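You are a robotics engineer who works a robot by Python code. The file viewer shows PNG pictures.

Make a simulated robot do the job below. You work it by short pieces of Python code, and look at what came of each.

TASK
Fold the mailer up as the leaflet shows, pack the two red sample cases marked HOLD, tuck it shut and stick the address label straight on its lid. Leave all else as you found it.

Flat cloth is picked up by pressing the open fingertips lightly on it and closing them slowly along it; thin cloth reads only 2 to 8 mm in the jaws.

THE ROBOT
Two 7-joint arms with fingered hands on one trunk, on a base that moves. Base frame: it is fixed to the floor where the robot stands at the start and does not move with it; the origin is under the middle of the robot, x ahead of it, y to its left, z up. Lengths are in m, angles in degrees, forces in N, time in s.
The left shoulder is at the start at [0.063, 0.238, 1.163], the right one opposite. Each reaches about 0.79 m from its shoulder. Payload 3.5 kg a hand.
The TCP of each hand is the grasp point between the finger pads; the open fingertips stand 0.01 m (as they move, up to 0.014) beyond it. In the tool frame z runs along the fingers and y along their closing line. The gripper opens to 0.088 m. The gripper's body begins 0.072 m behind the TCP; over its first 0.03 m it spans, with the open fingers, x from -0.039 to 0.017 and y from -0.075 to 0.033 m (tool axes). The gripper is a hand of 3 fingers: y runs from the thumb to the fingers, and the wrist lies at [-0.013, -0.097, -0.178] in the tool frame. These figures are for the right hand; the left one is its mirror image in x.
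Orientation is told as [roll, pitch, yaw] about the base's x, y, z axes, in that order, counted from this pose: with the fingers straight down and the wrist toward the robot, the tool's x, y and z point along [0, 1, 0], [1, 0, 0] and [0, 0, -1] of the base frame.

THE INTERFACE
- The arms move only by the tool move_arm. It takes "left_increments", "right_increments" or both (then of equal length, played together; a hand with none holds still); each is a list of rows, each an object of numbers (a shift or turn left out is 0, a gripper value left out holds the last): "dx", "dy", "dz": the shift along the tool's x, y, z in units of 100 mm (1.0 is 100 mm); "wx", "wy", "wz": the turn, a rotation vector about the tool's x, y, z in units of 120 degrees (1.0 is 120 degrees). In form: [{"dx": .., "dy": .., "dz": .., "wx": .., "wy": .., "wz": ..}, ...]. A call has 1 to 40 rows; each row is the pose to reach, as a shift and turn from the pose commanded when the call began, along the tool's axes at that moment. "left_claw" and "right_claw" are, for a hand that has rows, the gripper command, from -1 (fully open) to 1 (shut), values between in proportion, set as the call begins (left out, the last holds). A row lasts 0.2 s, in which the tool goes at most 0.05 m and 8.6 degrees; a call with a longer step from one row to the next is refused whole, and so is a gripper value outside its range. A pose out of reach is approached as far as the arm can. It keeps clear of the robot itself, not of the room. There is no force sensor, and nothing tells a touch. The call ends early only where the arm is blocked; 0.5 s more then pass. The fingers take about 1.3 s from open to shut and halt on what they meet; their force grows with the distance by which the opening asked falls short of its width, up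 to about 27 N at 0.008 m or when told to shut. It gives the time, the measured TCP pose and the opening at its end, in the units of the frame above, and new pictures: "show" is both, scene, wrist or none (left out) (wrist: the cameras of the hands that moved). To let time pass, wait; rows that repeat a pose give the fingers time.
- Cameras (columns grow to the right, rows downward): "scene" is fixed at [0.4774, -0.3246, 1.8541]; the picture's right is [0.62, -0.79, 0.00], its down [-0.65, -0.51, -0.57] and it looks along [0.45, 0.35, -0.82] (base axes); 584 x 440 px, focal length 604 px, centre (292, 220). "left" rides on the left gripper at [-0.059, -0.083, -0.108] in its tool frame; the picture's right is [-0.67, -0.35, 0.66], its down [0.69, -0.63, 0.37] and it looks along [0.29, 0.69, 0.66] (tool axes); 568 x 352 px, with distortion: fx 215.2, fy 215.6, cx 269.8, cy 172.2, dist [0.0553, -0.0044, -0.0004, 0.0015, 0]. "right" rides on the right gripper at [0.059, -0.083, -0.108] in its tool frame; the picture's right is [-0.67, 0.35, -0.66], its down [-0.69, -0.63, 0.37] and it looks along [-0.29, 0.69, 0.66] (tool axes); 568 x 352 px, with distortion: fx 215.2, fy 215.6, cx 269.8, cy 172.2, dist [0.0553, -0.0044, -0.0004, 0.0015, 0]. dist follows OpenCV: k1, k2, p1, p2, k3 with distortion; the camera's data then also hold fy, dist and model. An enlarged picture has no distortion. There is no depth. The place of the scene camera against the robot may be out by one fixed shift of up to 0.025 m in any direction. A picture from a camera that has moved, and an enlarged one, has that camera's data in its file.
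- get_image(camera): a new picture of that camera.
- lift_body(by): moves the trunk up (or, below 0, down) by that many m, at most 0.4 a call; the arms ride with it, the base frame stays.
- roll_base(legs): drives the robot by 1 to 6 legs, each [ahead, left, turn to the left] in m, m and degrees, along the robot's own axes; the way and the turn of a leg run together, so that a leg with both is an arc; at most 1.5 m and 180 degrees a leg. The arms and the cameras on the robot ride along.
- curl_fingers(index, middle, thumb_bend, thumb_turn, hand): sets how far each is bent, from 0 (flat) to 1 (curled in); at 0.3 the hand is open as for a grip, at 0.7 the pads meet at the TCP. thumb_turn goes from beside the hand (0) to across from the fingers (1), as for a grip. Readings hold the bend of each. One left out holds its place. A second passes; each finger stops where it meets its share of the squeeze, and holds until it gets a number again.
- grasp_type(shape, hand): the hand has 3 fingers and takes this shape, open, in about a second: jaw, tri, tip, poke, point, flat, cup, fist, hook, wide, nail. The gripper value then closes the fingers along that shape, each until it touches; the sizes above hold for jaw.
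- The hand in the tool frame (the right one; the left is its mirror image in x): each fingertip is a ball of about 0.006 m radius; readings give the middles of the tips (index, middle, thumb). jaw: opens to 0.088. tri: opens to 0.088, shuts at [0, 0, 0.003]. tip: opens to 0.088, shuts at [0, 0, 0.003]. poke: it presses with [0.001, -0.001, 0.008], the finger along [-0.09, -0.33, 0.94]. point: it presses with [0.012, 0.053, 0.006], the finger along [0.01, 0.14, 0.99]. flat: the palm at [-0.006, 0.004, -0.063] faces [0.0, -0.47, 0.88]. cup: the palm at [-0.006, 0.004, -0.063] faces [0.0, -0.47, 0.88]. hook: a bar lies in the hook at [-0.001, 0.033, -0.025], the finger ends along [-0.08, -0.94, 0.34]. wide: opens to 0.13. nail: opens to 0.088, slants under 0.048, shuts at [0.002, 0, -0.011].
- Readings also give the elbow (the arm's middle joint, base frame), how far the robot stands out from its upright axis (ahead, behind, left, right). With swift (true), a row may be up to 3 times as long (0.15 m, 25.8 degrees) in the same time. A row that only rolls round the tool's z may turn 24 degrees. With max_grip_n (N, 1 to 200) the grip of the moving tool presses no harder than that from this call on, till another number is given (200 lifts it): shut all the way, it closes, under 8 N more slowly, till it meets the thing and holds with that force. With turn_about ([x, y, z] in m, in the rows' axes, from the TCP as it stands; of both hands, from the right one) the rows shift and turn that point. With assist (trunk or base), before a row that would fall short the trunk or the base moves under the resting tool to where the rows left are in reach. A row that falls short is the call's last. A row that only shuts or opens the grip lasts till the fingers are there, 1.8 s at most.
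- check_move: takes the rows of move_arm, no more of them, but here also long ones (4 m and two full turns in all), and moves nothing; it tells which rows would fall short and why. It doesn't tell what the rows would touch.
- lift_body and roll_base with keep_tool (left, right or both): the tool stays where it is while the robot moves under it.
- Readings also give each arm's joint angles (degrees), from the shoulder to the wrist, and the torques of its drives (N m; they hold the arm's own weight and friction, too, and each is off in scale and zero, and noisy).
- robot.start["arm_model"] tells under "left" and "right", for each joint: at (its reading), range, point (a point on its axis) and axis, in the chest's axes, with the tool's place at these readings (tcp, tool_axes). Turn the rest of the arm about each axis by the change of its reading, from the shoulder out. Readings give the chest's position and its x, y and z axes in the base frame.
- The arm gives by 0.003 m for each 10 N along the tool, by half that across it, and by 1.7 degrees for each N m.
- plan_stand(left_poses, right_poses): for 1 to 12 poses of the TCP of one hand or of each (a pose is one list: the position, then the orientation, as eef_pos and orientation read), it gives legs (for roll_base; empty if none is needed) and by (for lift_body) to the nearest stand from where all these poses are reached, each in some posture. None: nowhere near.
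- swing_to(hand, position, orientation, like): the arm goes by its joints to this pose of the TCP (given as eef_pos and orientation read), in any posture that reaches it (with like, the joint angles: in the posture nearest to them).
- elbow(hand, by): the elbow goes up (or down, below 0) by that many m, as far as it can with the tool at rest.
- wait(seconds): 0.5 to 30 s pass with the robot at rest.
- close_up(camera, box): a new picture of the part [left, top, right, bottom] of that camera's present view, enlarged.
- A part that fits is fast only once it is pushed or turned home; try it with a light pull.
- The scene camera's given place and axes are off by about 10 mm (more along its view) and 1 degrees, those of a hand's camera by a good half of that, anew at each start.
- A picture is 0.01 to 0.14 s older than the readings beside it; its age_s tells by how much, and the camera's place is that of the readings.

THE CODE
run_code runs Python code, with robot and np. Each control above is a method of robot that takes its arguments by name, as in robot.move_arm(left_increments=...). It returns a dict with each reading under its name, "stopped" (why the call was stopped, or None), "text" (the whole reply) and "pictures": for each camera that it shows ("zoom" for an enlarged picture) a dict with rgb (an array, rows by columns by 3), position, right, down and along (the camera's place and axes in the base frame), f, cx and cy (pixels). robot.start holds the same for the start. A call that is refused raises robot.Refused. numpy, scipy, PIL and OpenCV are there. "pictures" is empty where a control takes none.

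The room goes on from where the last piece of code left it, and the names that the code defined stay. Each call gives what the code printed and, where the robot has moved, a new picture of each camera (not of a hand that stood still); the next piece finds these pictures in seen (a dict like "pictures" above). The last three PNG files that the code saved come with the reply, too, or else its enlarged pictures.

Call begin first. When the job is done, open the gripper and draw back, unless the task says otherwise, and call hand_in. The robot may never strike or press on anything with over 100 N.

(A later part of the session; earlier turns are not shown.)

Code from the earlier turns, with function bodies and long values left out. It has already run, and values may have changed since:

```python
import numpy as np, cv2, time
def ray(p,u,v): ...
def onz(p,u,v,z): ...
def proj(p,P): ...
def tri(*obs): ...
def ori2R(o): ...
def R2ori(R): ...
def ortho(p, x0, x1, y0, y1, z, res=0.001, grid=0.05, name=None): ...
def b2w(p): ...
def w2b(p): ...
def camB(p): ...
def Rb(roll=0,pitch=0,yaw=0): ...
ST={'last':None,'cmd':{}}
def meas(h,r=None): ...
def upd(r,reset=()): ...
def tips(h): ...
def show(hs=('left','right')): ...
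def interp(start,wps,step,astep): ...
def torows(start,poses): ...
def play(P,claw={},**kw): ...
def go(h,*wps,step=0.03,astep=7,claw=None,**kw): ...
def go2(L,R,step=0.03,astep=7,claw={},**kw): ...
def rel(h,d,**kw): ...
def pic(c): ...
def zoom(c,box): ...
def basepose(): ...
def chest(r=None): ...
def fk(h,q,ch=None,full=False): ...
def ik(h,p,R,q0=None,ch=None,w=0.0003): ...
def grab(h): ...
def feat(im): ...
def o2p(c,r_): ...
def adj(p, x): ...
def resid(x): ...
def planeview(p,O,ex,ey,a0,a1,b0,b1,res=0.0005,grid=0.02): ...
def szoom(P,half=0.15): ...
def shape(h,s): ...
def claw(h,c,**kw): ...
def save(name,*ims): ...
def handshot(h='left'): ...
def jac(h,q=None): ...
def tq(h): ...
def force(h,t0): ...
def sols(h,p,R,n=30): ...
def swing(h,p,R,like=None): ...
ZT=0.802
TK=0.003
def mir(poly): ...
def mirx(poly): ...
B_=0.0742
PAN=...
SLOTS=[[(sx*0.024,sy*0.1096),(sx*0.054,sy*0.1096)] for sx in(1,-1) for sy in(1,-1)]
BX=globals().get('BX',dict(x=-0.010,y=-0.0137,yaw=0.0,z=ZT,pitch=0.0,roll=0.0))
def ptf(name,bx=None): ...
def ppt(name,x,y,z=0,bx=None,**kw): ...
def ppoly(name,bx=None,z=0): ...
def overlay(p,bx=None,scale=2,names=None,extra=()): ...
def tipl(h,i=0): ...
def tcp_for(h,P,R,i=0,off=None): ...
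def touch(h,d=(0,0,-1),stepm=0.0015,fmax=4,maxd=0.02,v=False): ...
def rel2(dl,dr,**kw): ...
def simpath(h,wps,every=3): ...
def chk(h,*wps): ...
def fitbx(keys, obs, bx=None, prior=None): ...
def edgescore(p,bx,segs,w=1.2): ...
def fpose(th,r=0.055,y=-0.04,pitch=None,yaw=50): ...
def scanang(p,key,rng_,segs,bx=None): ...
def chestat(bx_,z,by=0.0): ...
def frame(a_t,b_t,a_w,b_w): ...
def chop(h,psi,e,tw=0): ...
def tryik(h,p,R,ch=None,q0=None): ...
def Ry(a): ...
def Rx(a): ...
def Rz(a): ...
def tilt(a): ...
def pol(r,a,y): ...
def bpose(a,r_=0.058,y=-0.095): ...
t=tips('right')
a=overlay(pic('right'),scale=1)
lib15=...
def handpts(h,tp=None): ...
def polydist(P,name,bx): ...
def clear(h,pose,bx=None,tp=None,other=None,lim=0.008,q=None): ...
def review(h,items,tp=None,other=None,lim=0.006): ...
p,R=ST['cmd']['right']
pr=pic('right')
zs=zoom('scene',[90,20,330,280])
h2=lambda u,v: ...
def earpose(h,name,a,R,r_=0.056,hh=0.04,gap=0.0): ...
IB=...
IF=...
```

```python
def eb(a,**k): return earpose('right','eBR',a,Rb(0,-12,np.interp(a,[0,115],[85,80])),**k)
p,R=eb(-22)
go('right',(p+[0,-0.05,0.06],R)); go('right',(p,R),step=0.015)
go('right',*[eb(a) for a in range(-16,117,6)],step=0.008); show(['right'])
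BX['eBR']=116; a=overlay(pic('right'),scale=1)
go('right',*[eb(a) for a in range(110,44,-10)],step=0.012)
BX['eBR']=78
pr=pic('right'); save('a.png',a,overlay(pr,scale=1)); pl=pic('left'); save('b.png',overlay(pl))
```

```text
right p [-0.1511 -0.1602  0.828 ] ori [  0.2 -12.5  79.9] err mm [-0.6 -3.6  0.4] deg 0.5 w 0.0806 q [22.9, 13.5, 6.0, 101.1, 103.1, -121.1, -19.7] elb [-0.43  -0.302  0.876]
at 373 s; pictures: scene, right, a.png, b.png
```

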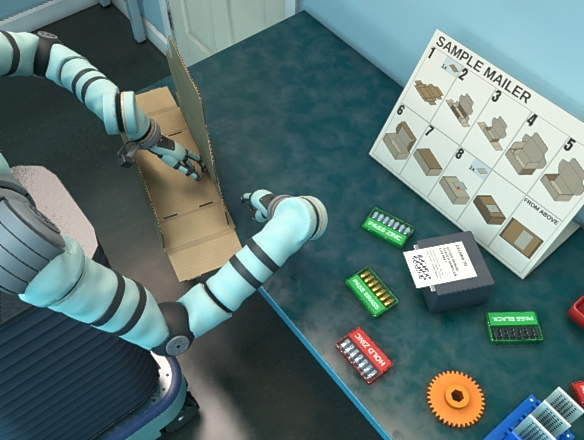

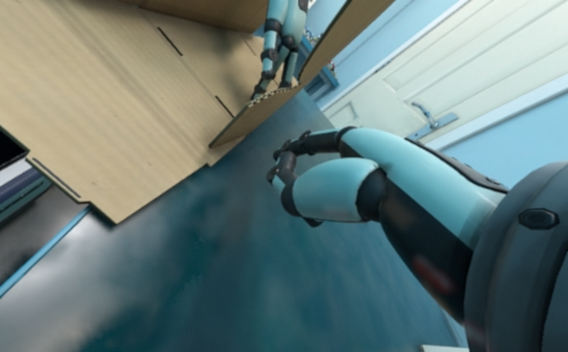

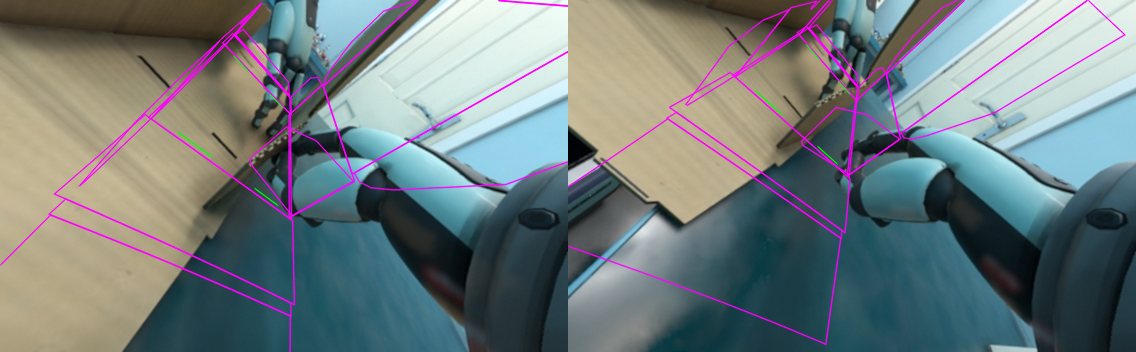

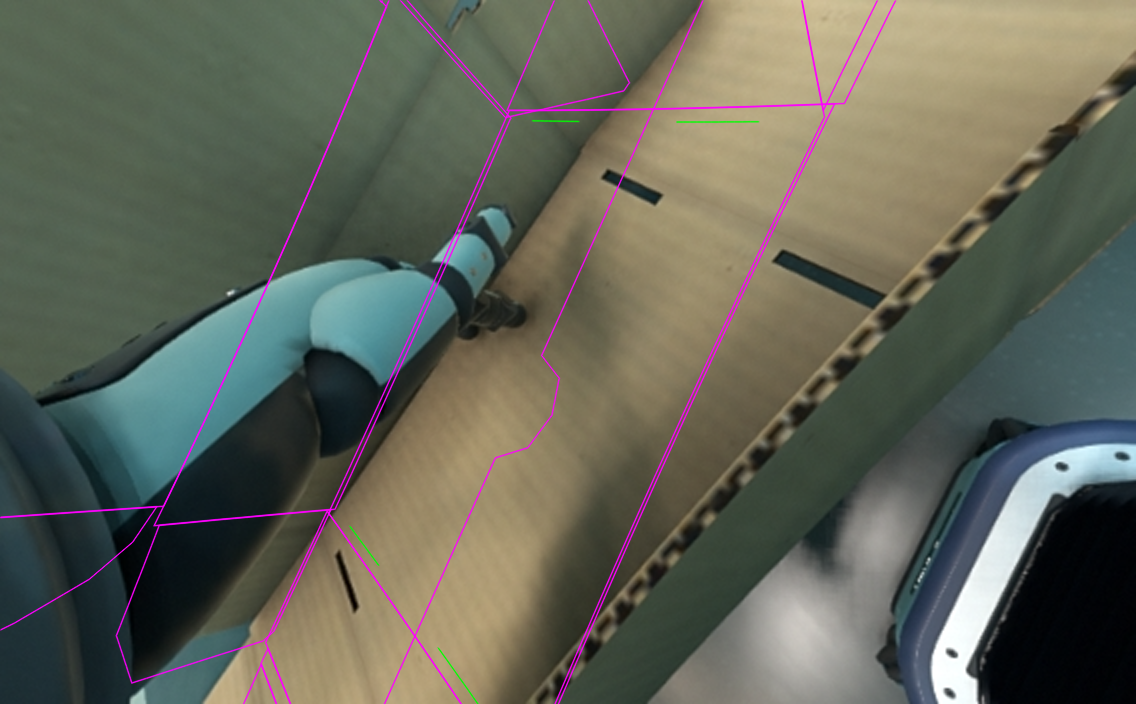

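```python
BX['eBR']=0
show(); print(tips('left'),tips('right'))
zs=zoom('scene',[90,40,330,300])
BX.update(fitbx(['x','y','yaw'],[(pl,'base',(0.039,0.1096),h2(347,582)),(pl,'base',(0.039,-0.1096),h2(632,187)),(pl,'base',(-0.024,-0.1096),h2(777,256)),(pr,'iR',(0.0685,-0.267),(115,223))]))
save('b.png',overlay(zs)); z=zoom('right',[170,60,330,190]); save('a.png',overlay(z))
```

```text
left p [-0.2119 -0.001   0.8186] ori [ -0.2  10.9 -25. ] err mm [-0.3 -2.   4.6] deg 1.1 w 0.0328 q [54.5, 28.8, -65.1, 115.0, 65.3, -105.4, 94.7] elb [-0.299  0.325  0.981]
right p [-0.1325 -0.2124  0.828 ] ori [ -0.2 -12.   82.7] err mm [-2.2 -0.3 -1.9] deg 0.3 w 0.0002 q [26.3, 20.9, 8.5, 92.5, 111.2, -123.2, -25.1] elb [-0.413 -0.337  0.9  ]
[[-0.1649 -0.0323  0.8081]
 [-0.1425 -0.0174  0.8093]
 [-0.1776 -0.0551  0.8493]] [[-0.1381 -0.16    0.8394]
 [-0.1269 -0.2288  0.8735]
 [-0.145  -0.1902  0.8554]]
{'x': -0.2006, 'y': 0.0219, 'yaw': -14.6045} res [-0.8 -1.4  0.3 -1.   1.6 -0.6  1.4 -1.4]
at 373 s; pictures: b.png, a.png
```

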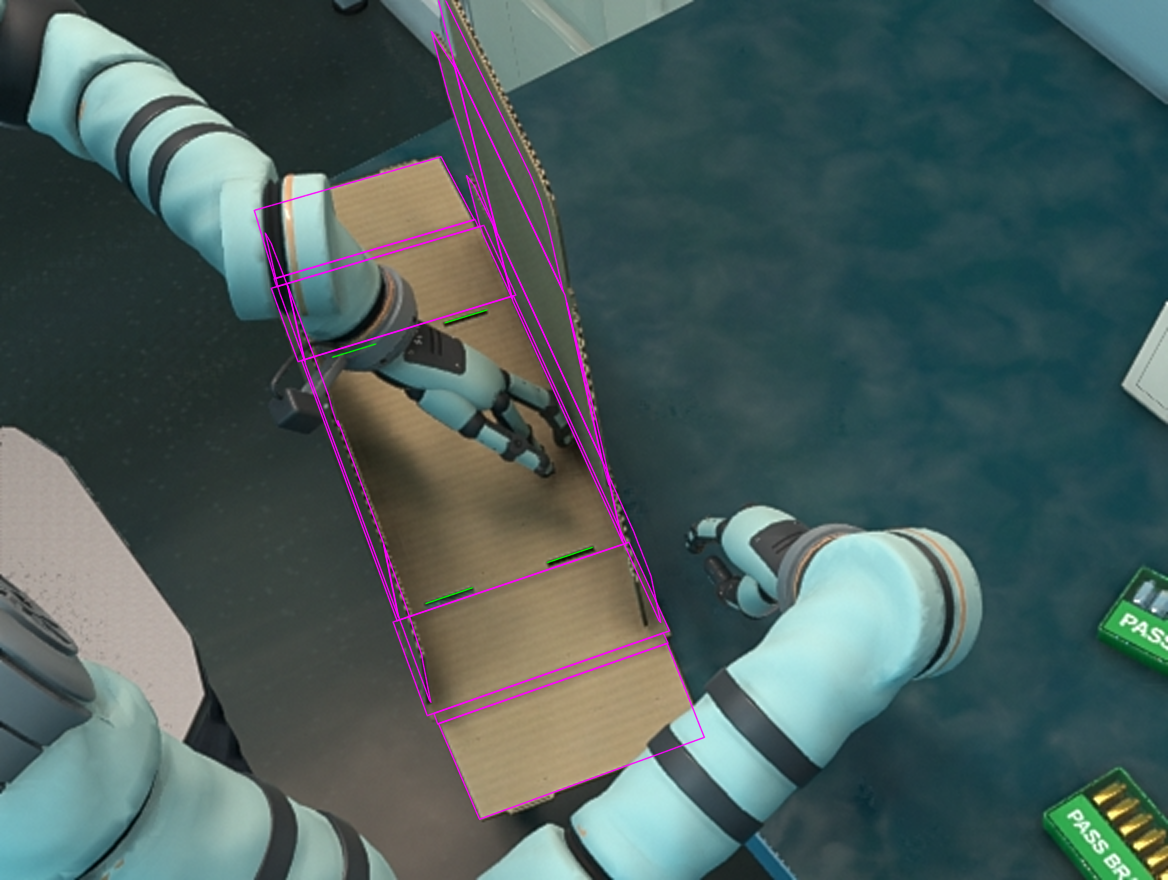

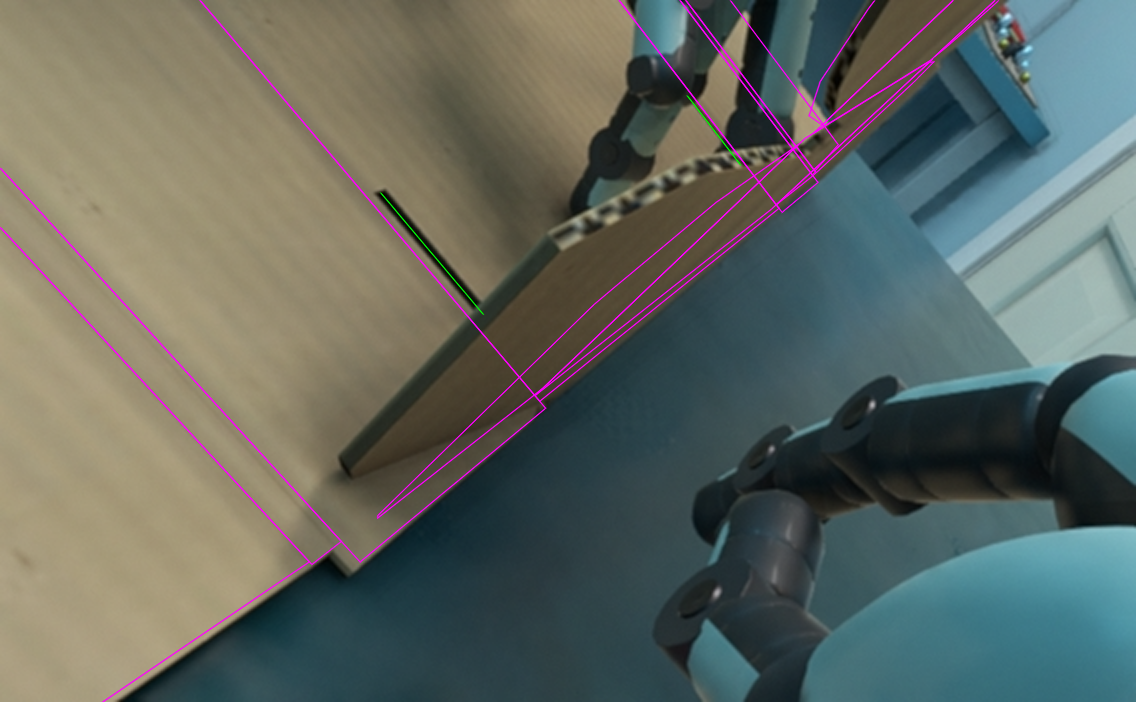

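```python
BX['eBR']=12
rel('right',[0.01,-0.09,0.0]); rel('right',[0,0,0.06])
rel('left',[-0.004,0,0.012],step=0.004)
zs=zoom('scene',[90,40,330,300]); save('b.png',overlay(zs,scale=1))
Rl=Rb(0,8,-25); Rr=Rb(0,-3,55)
def inb(y,gap,bx=None): return ppt('base',B_-0.0015-0.006-gap,y,0.013,bx=bx)
tgt=dict(BX); tgt.update(x=-0.168,y=0.0,yaw=0)
L0=(tcp_for('left',inb(0.07,0.008),Rl,1),Rl); L1=(tcp_for('left',inb(0.07,0,tgt),Rl,1),Rl)
R0p=(tcp_for('right',inb(-0.085,0.008),Rr),Rr); R1p=(tcp_for('right',inb(-0.085,0,tgt),Rr),Rr)
review('left',[(L0,),(L1,dict(x=-0.168,y=0.0,yaw=0))])
Ru=(R0p[0]+[-0.02,-0.02,0.085],Rr); Ru0=(R0p[0]+[-0.02,-0.13,0.085],Rr)
review('right',[(Ru0,),(Ru,),(R0p,),(R1p,dict(x=-0.168,y=0.0,yaw=0))],other=L0)
```

```text
[47, 46, -59, 123, 62, -94, 83]  {'indextip>base': 5}
{'x': -0.168, 'y': 0.0, 'yaw': 0} [49, 44, -58, 118, 63, -92, 79]  {'indextip>base': 5, 'middle>B': 1, 'middletip>B': -1}
 [13, 30, 12, 126, 105, -121, 12]  {}
 [19, 21, -5, 131, 89, -122, 25]  {'middle>dR': -2, 'middletip>dR': 5, 'palm>dR': -6}
 [13, 12, -8, 118, 71, -105, 3]  {'index>B': 4, 'indextip>B': 4, 'middle>B': 3, 'middle>eBR': -8, 'middletip>eBR': -3, 'palm>eBR': 0, 'middle>dR': -4, 'palm>dR': -10}
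{'x': -0.168, 'y': 0.0, 'yaw': 0} [23, 13, -5, 105, 72, -103, -2]  {'index>B': -5, 'indextip>B': -5, 'middle>B': 5, 'index>lid': 6, 'middle>eBR': -7, 'middletip>eBR': 1, 'palm>eBR': 1, 'middle>dR': -4, 'palm>dR': -9}
at 376 s; pictures: scene, right, left, b.png
```

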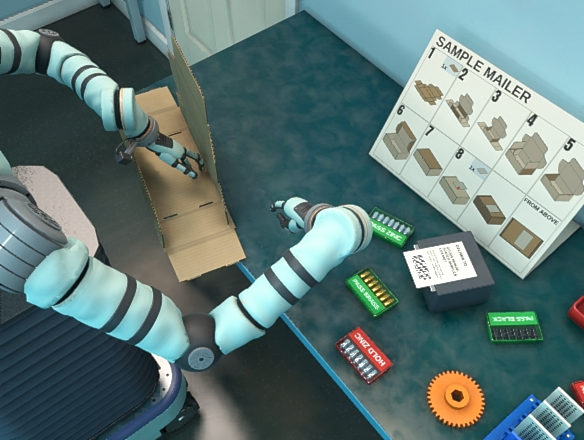

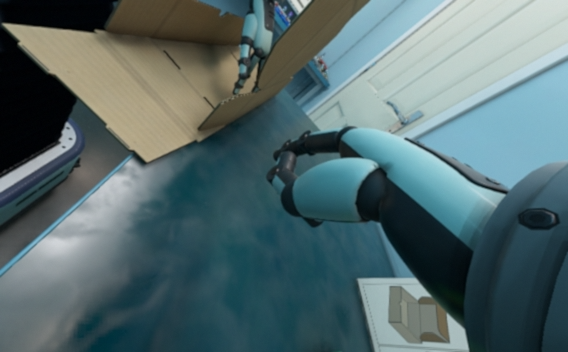

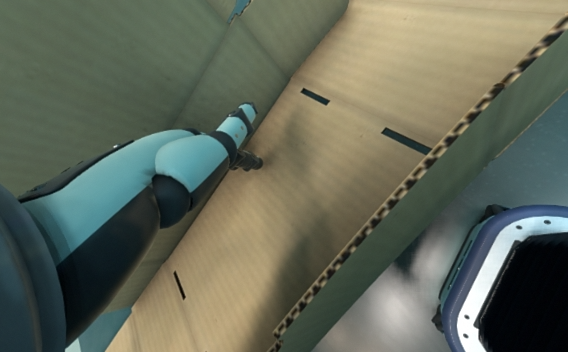

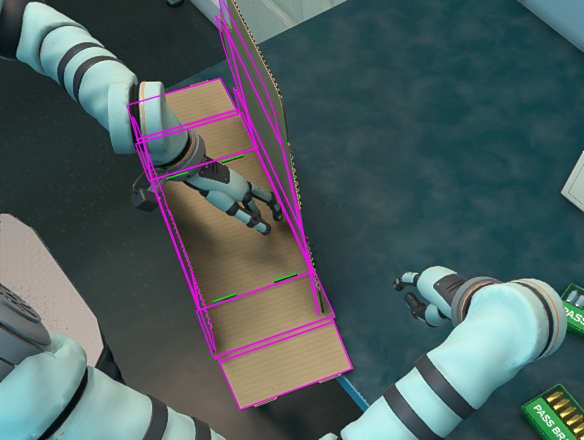

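```python
Rl=Rb(0,6,-22)
L0=(tcp_for('left',inb(-0.06,0.004),Rl,1),Rl); review('left',[(L0,)])
go('left',L0,step=0.008)
rel('left',[0.036,-0.008,0],step=0.005)
pl=pic('left'); zs=zoom('scene',[90,40,330,300])
def slotfit(pics,bx=None,keys=('x','y','yaw'),rad=0.03,v=True):
    # coarse search of the base pose by the dark slots
    bx=dict(bx or BX); G=[]
    for p in pics:
        g=p['rgb'].astype(np.float32)[...,0]; k=cv2.morphologyEx(g,cv2.MORPH_BLACKHAT,np.ones((21,21),np.uint8))/(cv2.blur(g,(31,31))+20)
        G.append(np.clip(k,0,0.8))
    T=np.array([[a[0]+(b[0]-a[0])*t,a[1],-0.001] for a,b in SLOTS for t in np.linspace(0,1,9)])
    Tn=np.array([[sx*x,sy*y,0] for sx in(1,-1) for sy in(1,-1) for x,y in((0.018,0.1096),(0.060,0.1096),(0.039,0.103),(0.039,0.116))])
    def score(x,y,a,GG):
        R=Rz(a); s=0
        for p,g in zip(pics,GG):
            for TT,w in((T,1),(Tn,-1.5)):
                uv=proj(p,TT@R.T+[x,y,ZT]).astype(np.float32); s+=w*cv2.remap(g,uv[None,:,0].copy(),uv[None,:,1].copy(),cv2.INTER_LINEAR).sum()
        return s
    c=np.array([bx['x'],bx['y'],bx['yaw']])
    for sig,rr,n in((3,rad,7),(2,rad/4,3),(1,rad/12,3),(0.8,rad/36,3)):
        GG=[cv2.GaussianBlur(g,(0,0),sig) for g in G]; best=(-9,None)
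        for dx in np.linspace(-rr,rr,2*n+1):
            for dy in np.linspace(-rr,rr,2*n+1):
                for da in np.linspace(-rr,rr,2*n+1)*400:
                    q=c+[dx,dy,da]; s=score(*q,GG)
                    if s>best[0]: best=(s,q)
        c=best[1]
    out=dict(x=round(float(c[0]),4),y=round(float(c[1]),4),yaw=round(float(c[2]),2))
    if v: print('slotfit',out,'score %.1f'%best[0])
    return out
import inspect
b=dict(BX); b.update(x=-0.178,y=0.018,yaw=-7)
t=time.time(); BX.update(slotfit([pl,zs],b)); print(time.time()-t)
save('b.png',overlay(zs)); save('a.png',overlay(pl,scale=1))
```

```text
[55, 22, -68, 114, 58, -110, 104]  {'indextip>base': 5, 'middle>B': 5, 'middletip>B': 3}
slotfit {'x': -0.1783, 'y': 0.0115, 'yaw': -8.16} score 25.6
2.5268495082855225
at 380 s; pictures: scene, left, b.png, a.png
```

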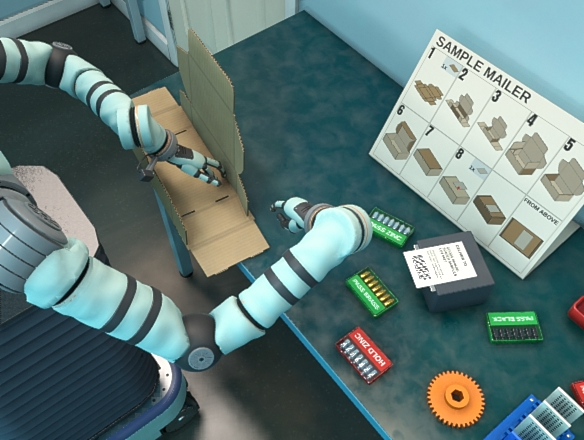

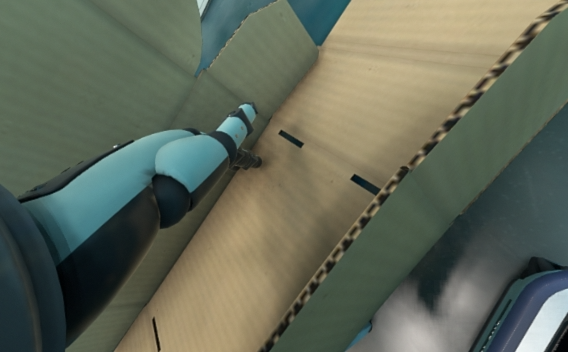

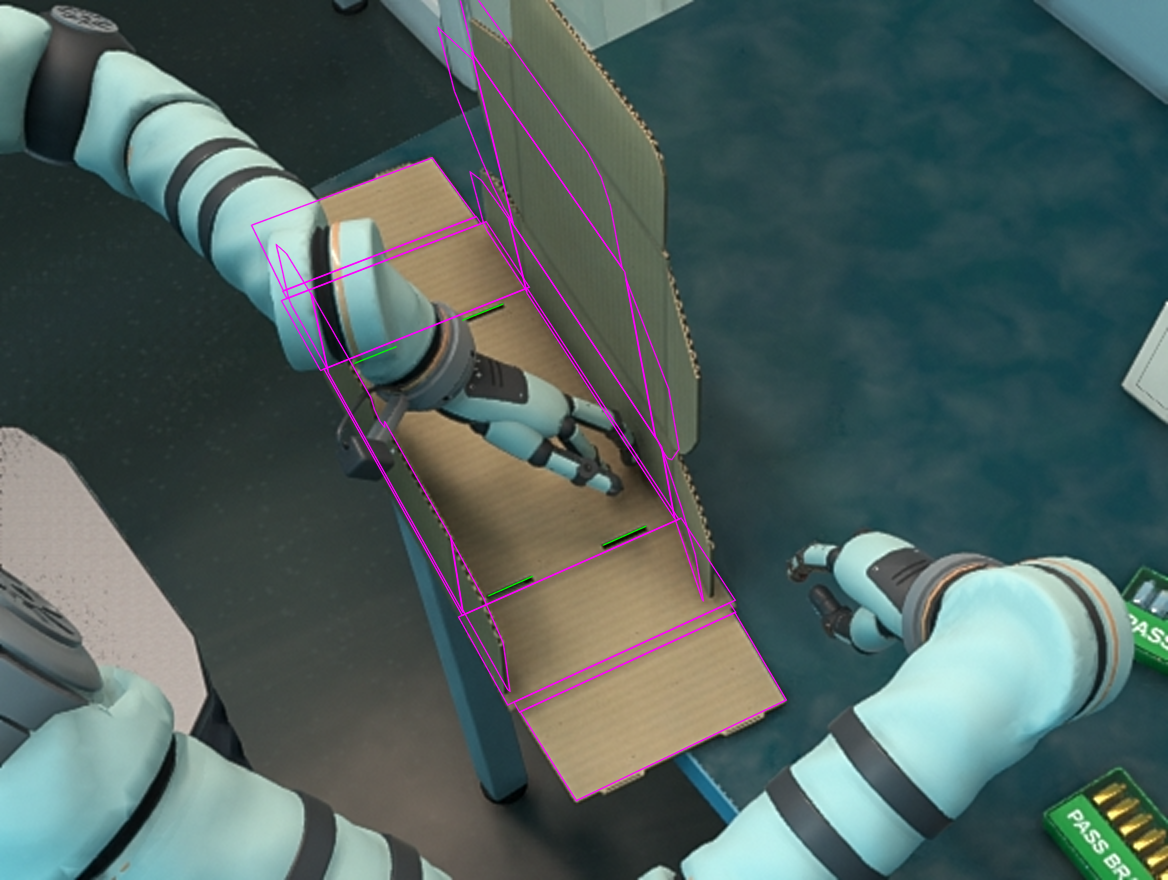

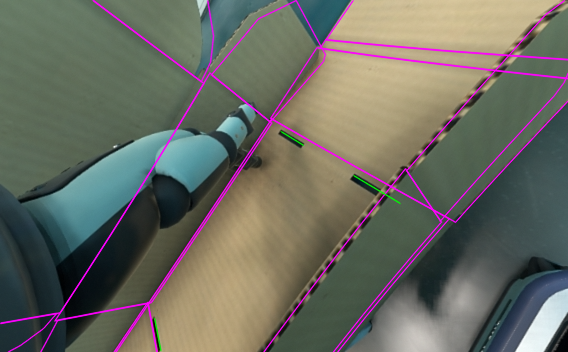

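```python
rel('left',[-0.008,0,0],step=0.004)
L0=(tcp_for('left',inb(-0.098,0.004),Rl,1),Rl); review('left',[(L0,)])
go('left',L0,step=0.008)
rel('left',[0.030,-0.010,0],step=0.005); rel('left',[-0.012,0,0],step=0.006)
pl=pic('left'); zs=zoom('scene',[90,40,330,300])
b=dict(BX); b.update(x=-0.168,y=0.005,yaw=-2)
BX.update(slotfit([pl,zs],b,rad=0.02))
save('b.png',overlay(zs)); save('a.png',overlay(pl,scale=1))
```

```text
[59, 15, -68, 103, 58, -106, 100]  {'indextip>base': 6, 'middle>B': 5, 'middletip>B': 3}
slotfit {'x': -0.1599, 'y': 0.0034, 'yaw': -2.92} score 17.5
at 385 s; pictures: scene, left, b.png, a.png
```

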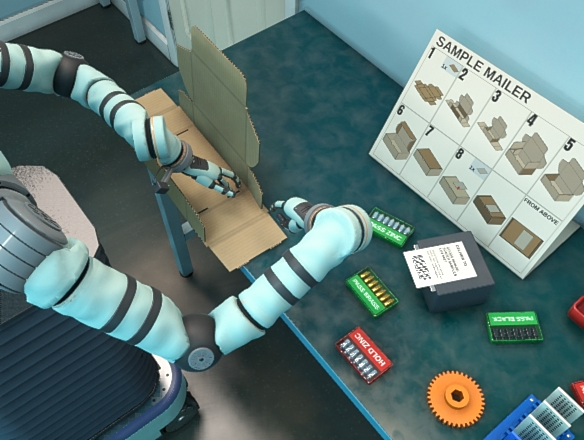

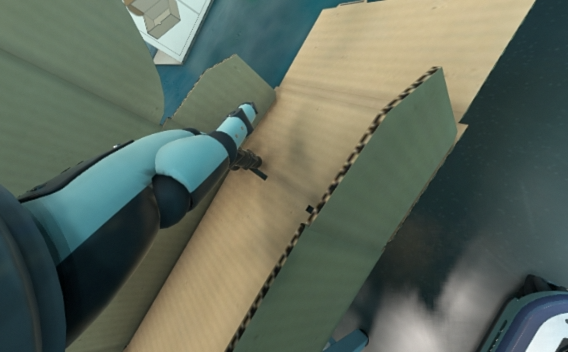

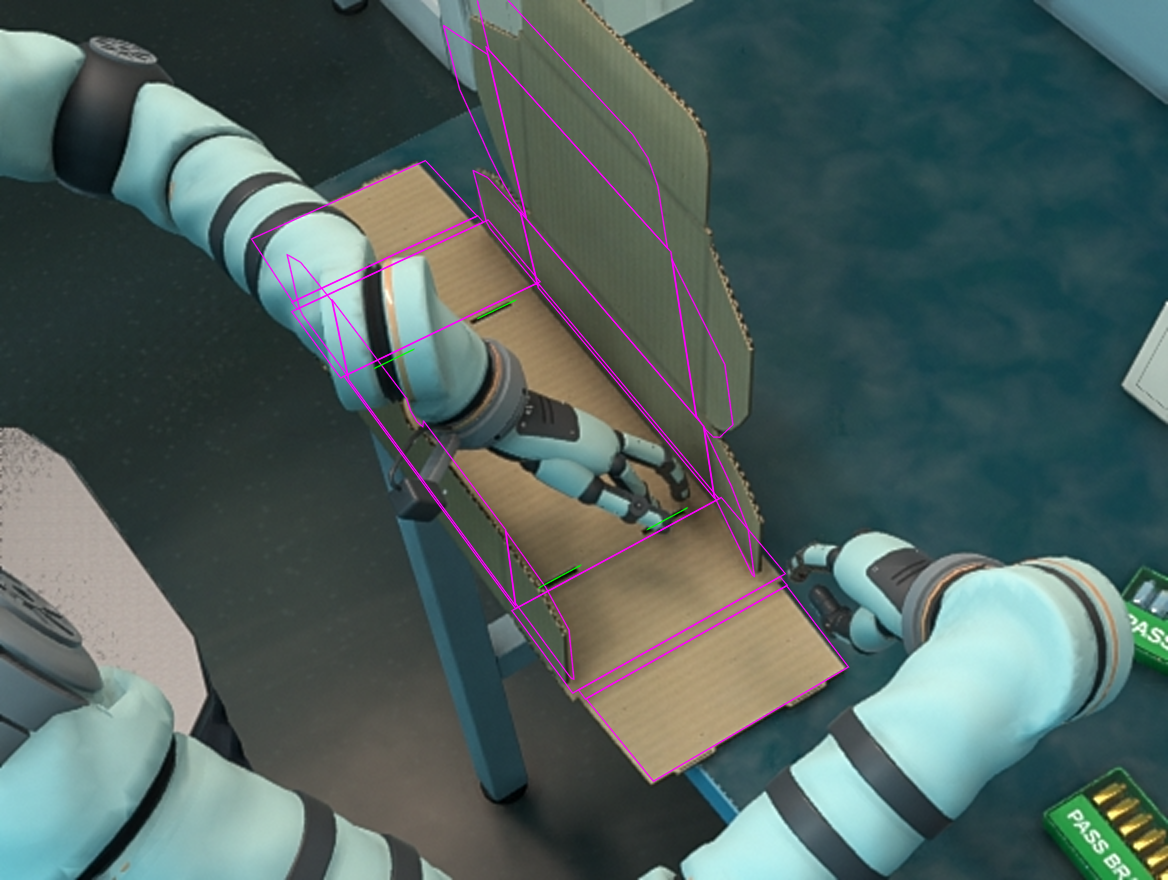

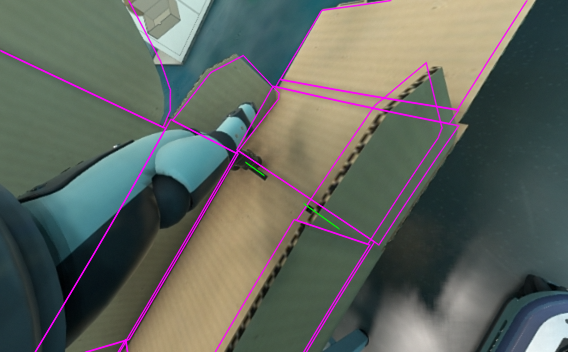

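```python
lib16=r'''
def slotfit(pics,bx=None,keys=('x','y','yaw'),rad=0.03,v=True):
    bx=dict(bx or BX); G=[]
    for p in pics:
        g=p['rgb'].astype(np.float32)[...,0]; k=cv2.morphologyEx(g,cv2.MORPH_BLACKHAT,np.ones((21,21),np.uint8))/(cv2.blur(g,(31,31))+20)
        G.append(np.clip(k,0,0.8))
    T=np.array([[a[0]+(b[0]-a[0])*t,a[1],-0.001] for a,b in SLOTS for t in np.linspace(0,1,9)])
    Tn=np.array([[sx*x,sy*y,0] for sx in(1,-1) for sy in(1,-1) for x,y in((0.018,0.1096),(0.060,0.1096),(0.039,0.103),(0.039,0.116))])
    def score(x,y,a,GG):
        R=Rz(a); s=0
        for p,g in zip(pics,GG):
            for TT,w in((T,1),(Tn,-1.5)):
                uv=proj(p,TT@R.T+[x,y,ZT]).astype(np.float32); s+=w*cv2.remap(g,uv[None,:,0].copy(),uv[None,:,1].copy(),cv2.INTER_LINEAR).sum()
        return s
    c=np.array([bx['x'],bx['y'],bx['yaw']])
    for sig,rr,n in((3,rad,5),(2,rad/4,3),(1,rad/12,3),(0.8,rad/36,3)):
        GG=[cv2.GaussianBlur(g,(0,0),sig) for g in G]; best=(-9,None)
        for dx in np.linspace(-rr,rr,2*n+1):
            for dy in np.linspace(-rr,rr,2*n+1):
                for da in np.linspace(-rr,rr,2*n+1)*400:
                    q=c+[dx,dy,da]; s=score(*q,GG)
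                    if s>best[0]: best=(s,q)
        c=best[1]
    out=dict(x=round(float(c[0]),4),y=round(float(c[1]),4),yaw=round(float(c[2]),2))
    if v: print('slotfit',out,'score %.1f'%best[0])
    return out
def RBX(): return Rz(BX['yaw'])
def bp(x,y,z=0): return ppt('base',x,y,z)
'''
open('lib.py','a').write(lib16); exec(lib16)
BX.update(B=87,lid=-2,F=91)
rel('left',[-0.02,0.03,0.07],step=0.02)
go('left',(bp(-0.012,0.03,0.12),RBX()@Rb(0,0,-85)))
shape('left','jaw'); claw('left',-0.4)
H=(bp(-0.008,0.02,0.010),RBX()@Rb(0,0,-85)); review('left',[(H,)])
go('left',(H[0]+[0,0,0.006],H[1]),step=0.02); rel('left',[0,0,0]); t0=tq('left')
for i in range(5):
    rel('left',[0,0,-0.003]); print(ST['cmd']['left'][0][2],meas('left')[0][2],tips('left')[:,2],force('left',t0).round(1),ST['last']['left_grip_width'])
```

```text
[46, 32, -47, 99, 92, -79, -10]  {'indextip>base': 1, 'middletip>base': 1, 'thumbtip>base': 2, 'indextip>bench': 4, 'middletip>bench': 4, 'thumbtip>bench': 5}
0.8150000000000001 0.8157999999999999 [0.8132 0.8131 0.8136] [0.4 0.6 2. ] 0.0599
0.812 0.8135999999999999 [0.811  0.8109 0.8114] [2.  0.  0.2] 0.0599
0.809 0.8121999999999999 [0.8097 0.8094 0.8102] [ 2.5 -0.3  5.8] 0.0598
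0.806 0.8115999999999999 [0.809  0.8089 0.8076] [ 1.7  1.6 15.8] 0.0634
0.803 0.8111999999999999 [0.8078 0.8085 0.8072] [ 4.2  0.3 21.9] 0.0593
at 396 s; pictures: scene, left
```

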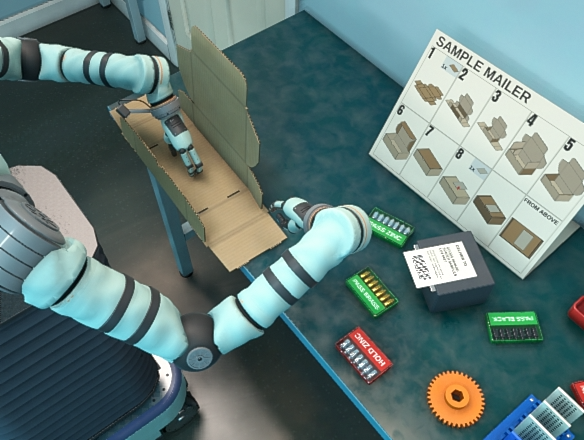

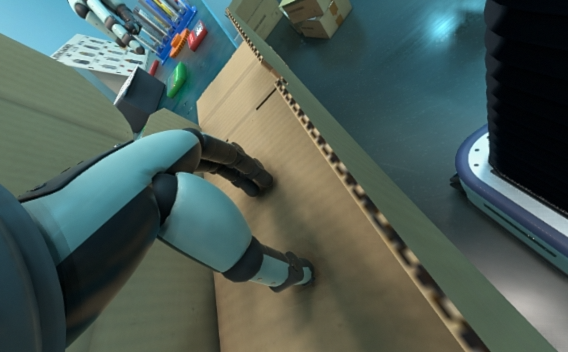

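```python
zs=zoom('scene',[90,40,330,300]); pl=pic('left'); BX.update(slotfit([pl,zs],rad=0.006))
def eb(a,**k): return earpose('right','eBR',a,Rb(0,-12,np.interp(a,[0,115],[85,80])),**k)
p,R=eb(-12)
go('right',(p+[0.01,-0.04,0.0],R)); go('right',(p,R),step=0.015)
go('right',*[eb(a) for a in range(-6,51,6)],step=0.006); show()
BX['eBR']=48; pr=pic('right'); pl=pic('left'); save('a.png',overlay(pr,scale=1),overlay(pl,scale=1))
```

```text
slotfit {'x': -0.1655, 'y': 0.0036, 'yaw': -1.88} score 20.8
left p [-0.1679  0.0209  0.8112] ori [  0.   -0.5 -87.6] err mm [-1.1 -2.9  8.2] deg 0.6 w 0.0605 q [45.9, 32.3, -46.8, 99.2, 91.3, -78.6, -9.5] elb [-0.328  0.353  0.965]
right p [-0.1249 -0.2063  0.8292] ori [ -0.1 -11.8  82.6] err mm [ 0.2 -1.3 -1.6] deg 0.4 w 0.0805 q [27.5, 20.3, 7.9, 91.7, 110.1, -122.8, -24.8] elb [-0.406 -0.332  0.901]
at 402 s; pictures: scene, right, a.png
```

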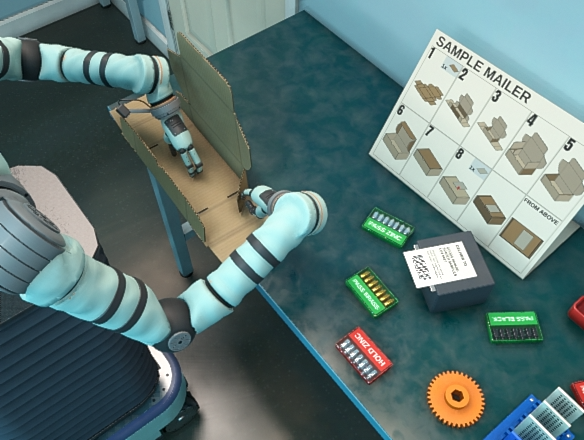

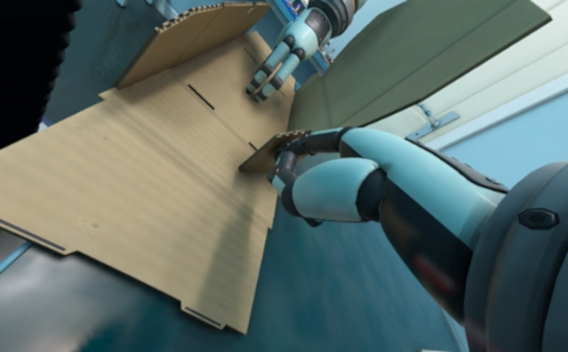

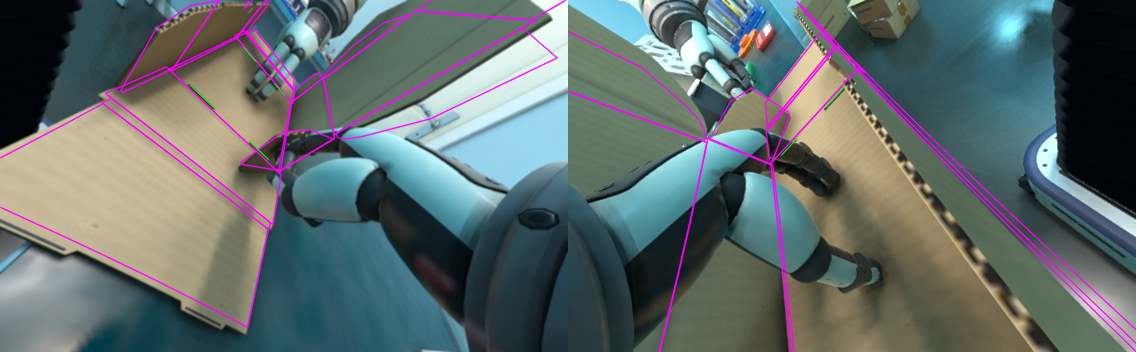

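```python
go('right',*[eb(a) for a in range(54,119,4)],step=0.006); show(['right'])
BX['eBR']=116; BX['F']=96; a=overlay(pic('right'),scale=1)
go('right',*[eb(a) for a in range(110,44,-10)],step=0.012)
BX['eBR']=78
pr=pic('right'); save('a.png',a,overlay(pr,scale=1)); pl=pic('left'); save('b.png',overlay(pl))
```

```text
right p [-0.1434 -0.1427  0.8315] ori [ -0.2 -11.8  79.9] err mm [-0.3 -1.  -1. ] deg 0.3 w 0.0 q [24.6, 13.4, 3.1, 100.6, 100.3, -118.2, -19.2] elb [-0.424 -0.299  0.881]
at 409 s; pictures: scene, a.png, b.png
```

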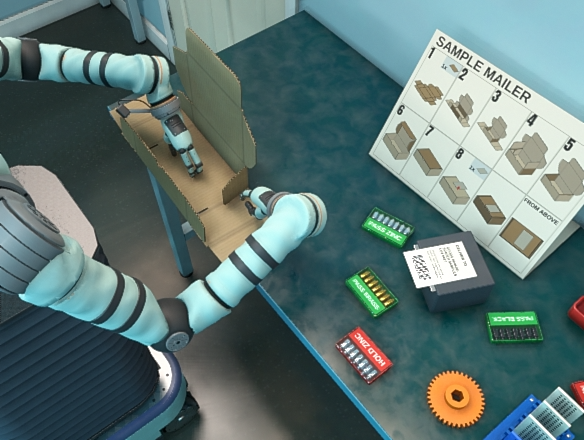

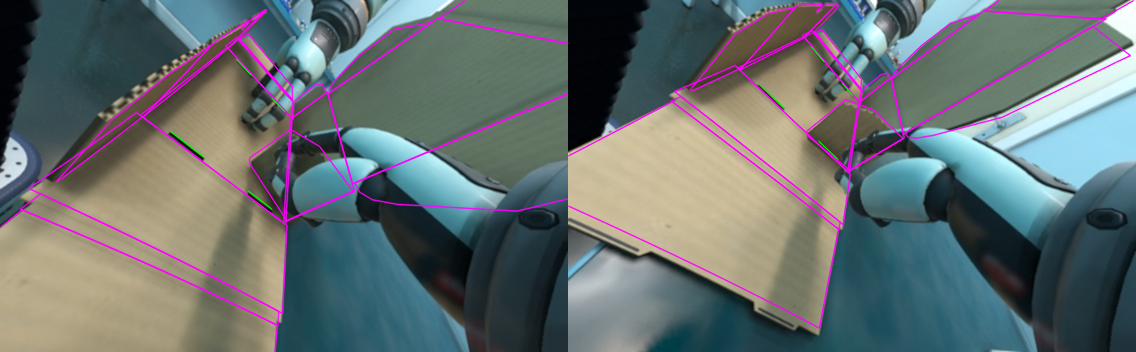

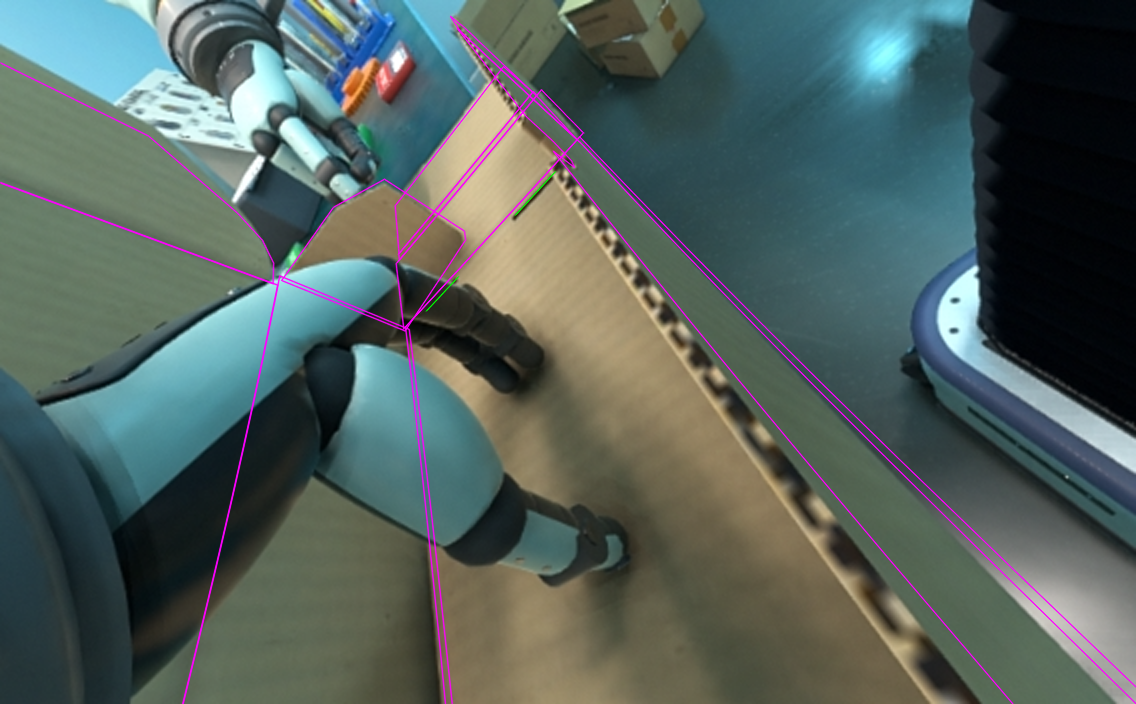

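```python
BX['F']=98
def ef(a,**k): return earpose('right','eFR',a,Rb(0,-12,np.interp(a,[0,115],[62,85])),**k)
p,R=ef(-20)
W=[(ST['cmd']['right'][0]+[-0.01,-0.07,0.01],R),(p+[0.03,-0.075,0.01],R),(p+[0,-0.06,0],R),(p,R)]
review('right',[(w,) for w in W]+[(ef(a),{'eFR':a,'F':np.interp(a,[0,20],[98,92])}) for a in(0,30,60,90,118)])
print(chk('right',*W))
```

```text
[20, 21, 19, 100, 103, -117, -18]  {}
 [0, 21, 22, 121, 111, -118, -15]  {}
 [-5, 17, 22, 127, 109, -118, -16]  {}
 [-5, 10, 14, 132, 99, -117, -12]  {}
{'eFR': 0, 'F': np.float64(98.0)} [-2, 11, 14, 128, 99, -117, -13]  {'index>eFR': 0, 'indextip>eFR': 0}
{'eFR': 30, 'F': np.float64(92.0)} [6, 14, 13, 119, 102, -119, -15]  {'index>eFR': -5, 'indextip>eFR': -5}
{'eFR': 60, 'F': np.float64(92.0)} [13, 15, 10, 111, 104, -120, -18]  {'index>eFR': -3, 'indextip>eFR': -3}
{'eFR': 90, 'F': np.float64(92.0)} [18, 14, 6, 106, 104, -122, -20]  {'index>eFR': -1, 'indextip>eFR': -1}
{'eFR': 118, 'F': np.float64(92.0)} [21, 12, 3, 104, 104, -123, -20]  {'index>eFR': 1, 'indextip>eFR': 1, 'middle>eBR': -3}
every row is in reach
right fingertips at the last pose, as now bent (base frame): [[0.875, 0.251, 0.842], [0.845, 0.188, 0.877], [0.853, 0.231, 0.859]]
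at 409 s; pictures: scene
```

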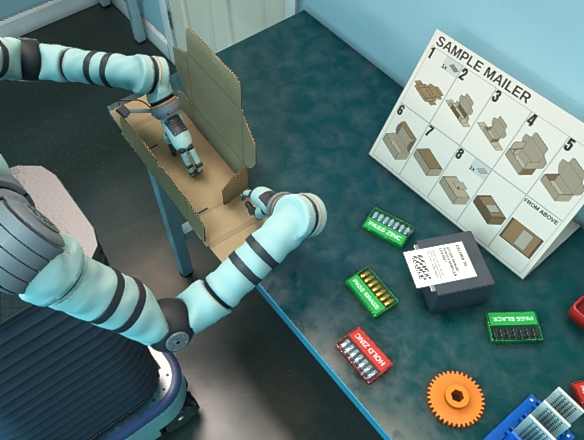

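```python
def ef(a,**k):
    F0=BX['F']; BX['F']=np.interp(a,[0,20],[98,92]); o=earpose('right','eFR',a,Rb(0,-8,np.interp(a,[0,115],[62,70])),**k); BX['F']=F0; return o
go('right',*W[:3],step=0.02); go('right',ef(-20),step=0.015)
go('right',*[ef(a) for a in range(-14,59,6)],step=0.006); show(['right'])
BX['eFR']=58; BX['F']=92; a=overlay(pic('left'),scale=1)
go('right',*[ef(a) for a in range(62,119,4)],step=0.006); show(['right'])
BX['eFR']=116; b=overlay(pic('left'),scale=1)
go('right',*[ef(a) for a in range(110,44,-10)],step=0.012)
BX['eFR']=78
pr=pic('right'); save('a.png',a,b); pl=pic('left'); save('b.png',overlay(pl)); save('c.png',overlay(pr))
```

```text
right p [-0.2159 -0.1989  0.8368] ori [-0.1 -8.9 67.5] err mm [-7.  -3.4  5. ] deg 1.7 w 0.0805 q [9.4, 15.6, 8.7, 119.9, 99.0, -119.2, -9.3] elb [-0.502 -0.322  0.865]
right p [-0.1916 -0.1402  0.8368] ori [ 0.3 -9.2 68.7] err mm [-0.  -9.1  1.8] deg 1.8 w 0.0805 q [14.8, 12.6, 0.0, 117.2, 90.4, -114.6, -6.9] elb [-0.472 -0.296  0.864]
at 423 s; pictures: scene, right, a.png, b.png, c.png
```

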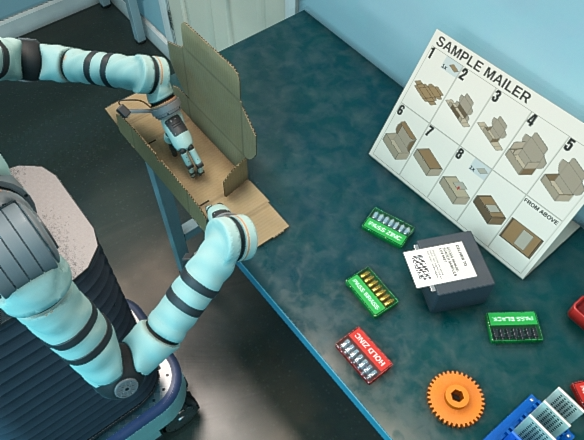

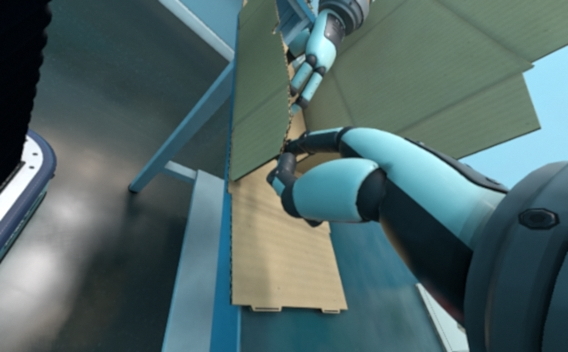

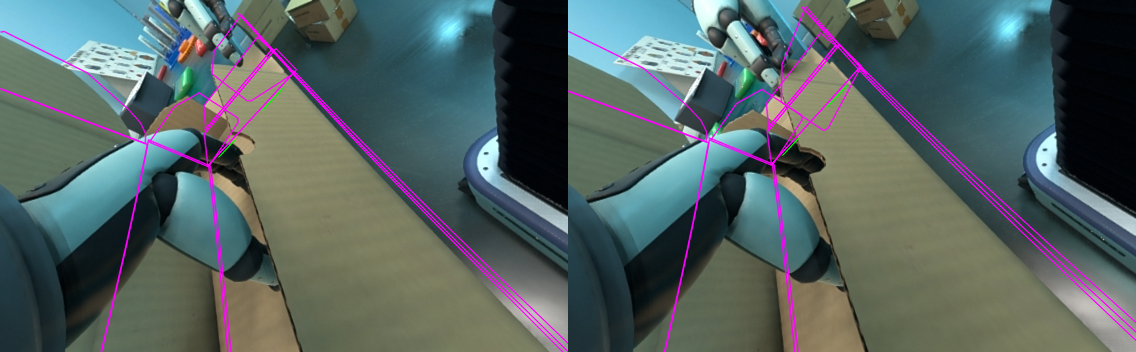

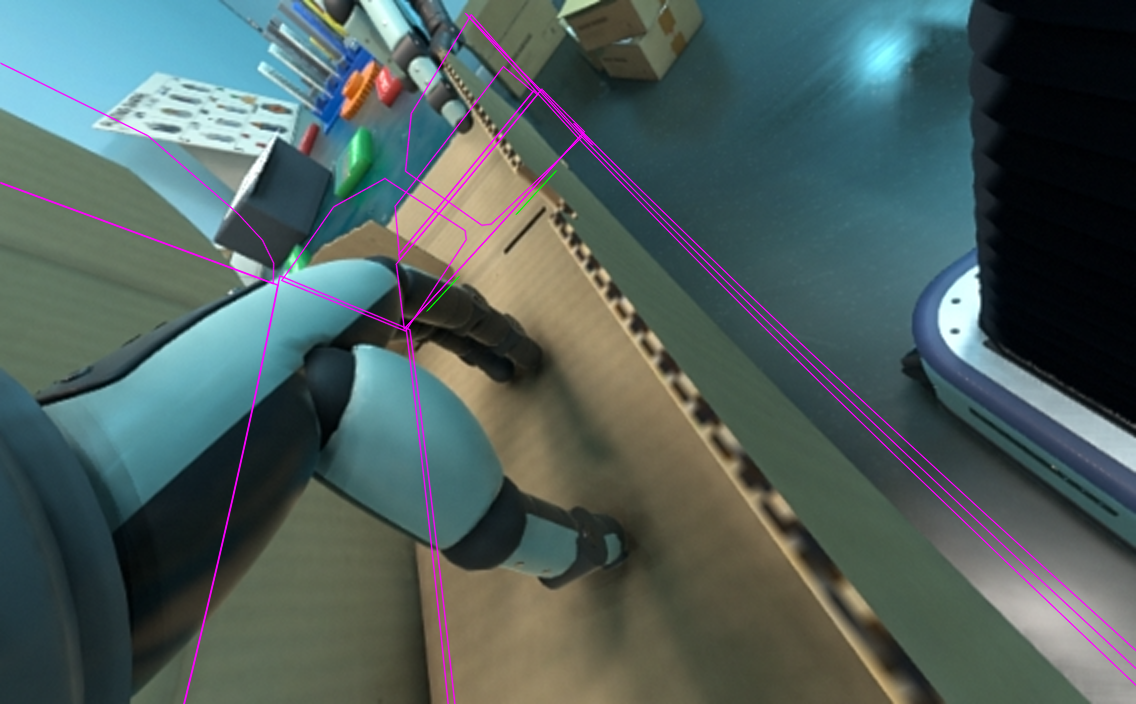

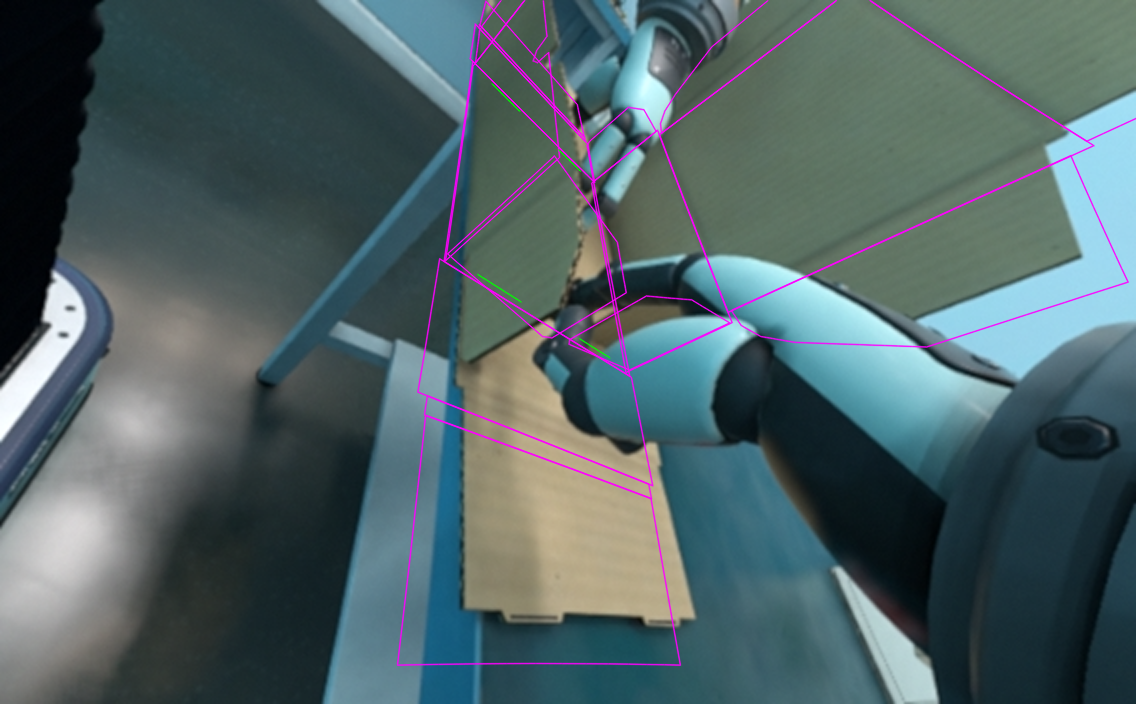

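```python
show(); print(tips('right'))
rel('right',[0.025,-0.01,0.0],step=0.01); rel('right',[0.0,-0.09,0.04])
BX.update(eFR=5,F=99)
pr=pic('right'); pl=pic('left'); zs=zoom('scene',[90,40,330,300])
b=dict(BX); b.update(x=-0.157,y=0.015,yaw=2)
BX.update(slotfit([pl,pr,zs],b,rad=0.02))
save('a.png',overlay(pl,scale=1),overlay(pr,scale=1)); save('b.png',overlay(zs))
```

```text
left p [-0.1663  0.0216  0.8124] ori [  0.1  -0.6 -87.8] err mm [ 0.6 -2.2  9.4] deg 0.6 w 0.0612 q [46.0, 32.2, -46.8, 98.9, 91.6, -78.6, -10.0] elb [-0.326  0.35   0.963]
right p [-0.2176 -0.1964  0.8337] ori [-0.2 -8.3 65.5] err mm [-0.6  0.9 -1.5] deg 0.4 w 0.0003 q [7.6, 18.2, 6.5, 122.2, 96.3, -114.3, -8.5] elb [-0.512 -0.335  0.872]
[[-0.207  -0.1442  0.841 ]
 [-0.2158 -0.211   0.8801]
 [-0.2204 -0.1707  0.8589]]
slotfit {'x': -0.1586, 'y': 0.0196, 'yaw': 0.62} score 19.1
at 425 s; pictures: scene, right, a.png, b.png
```

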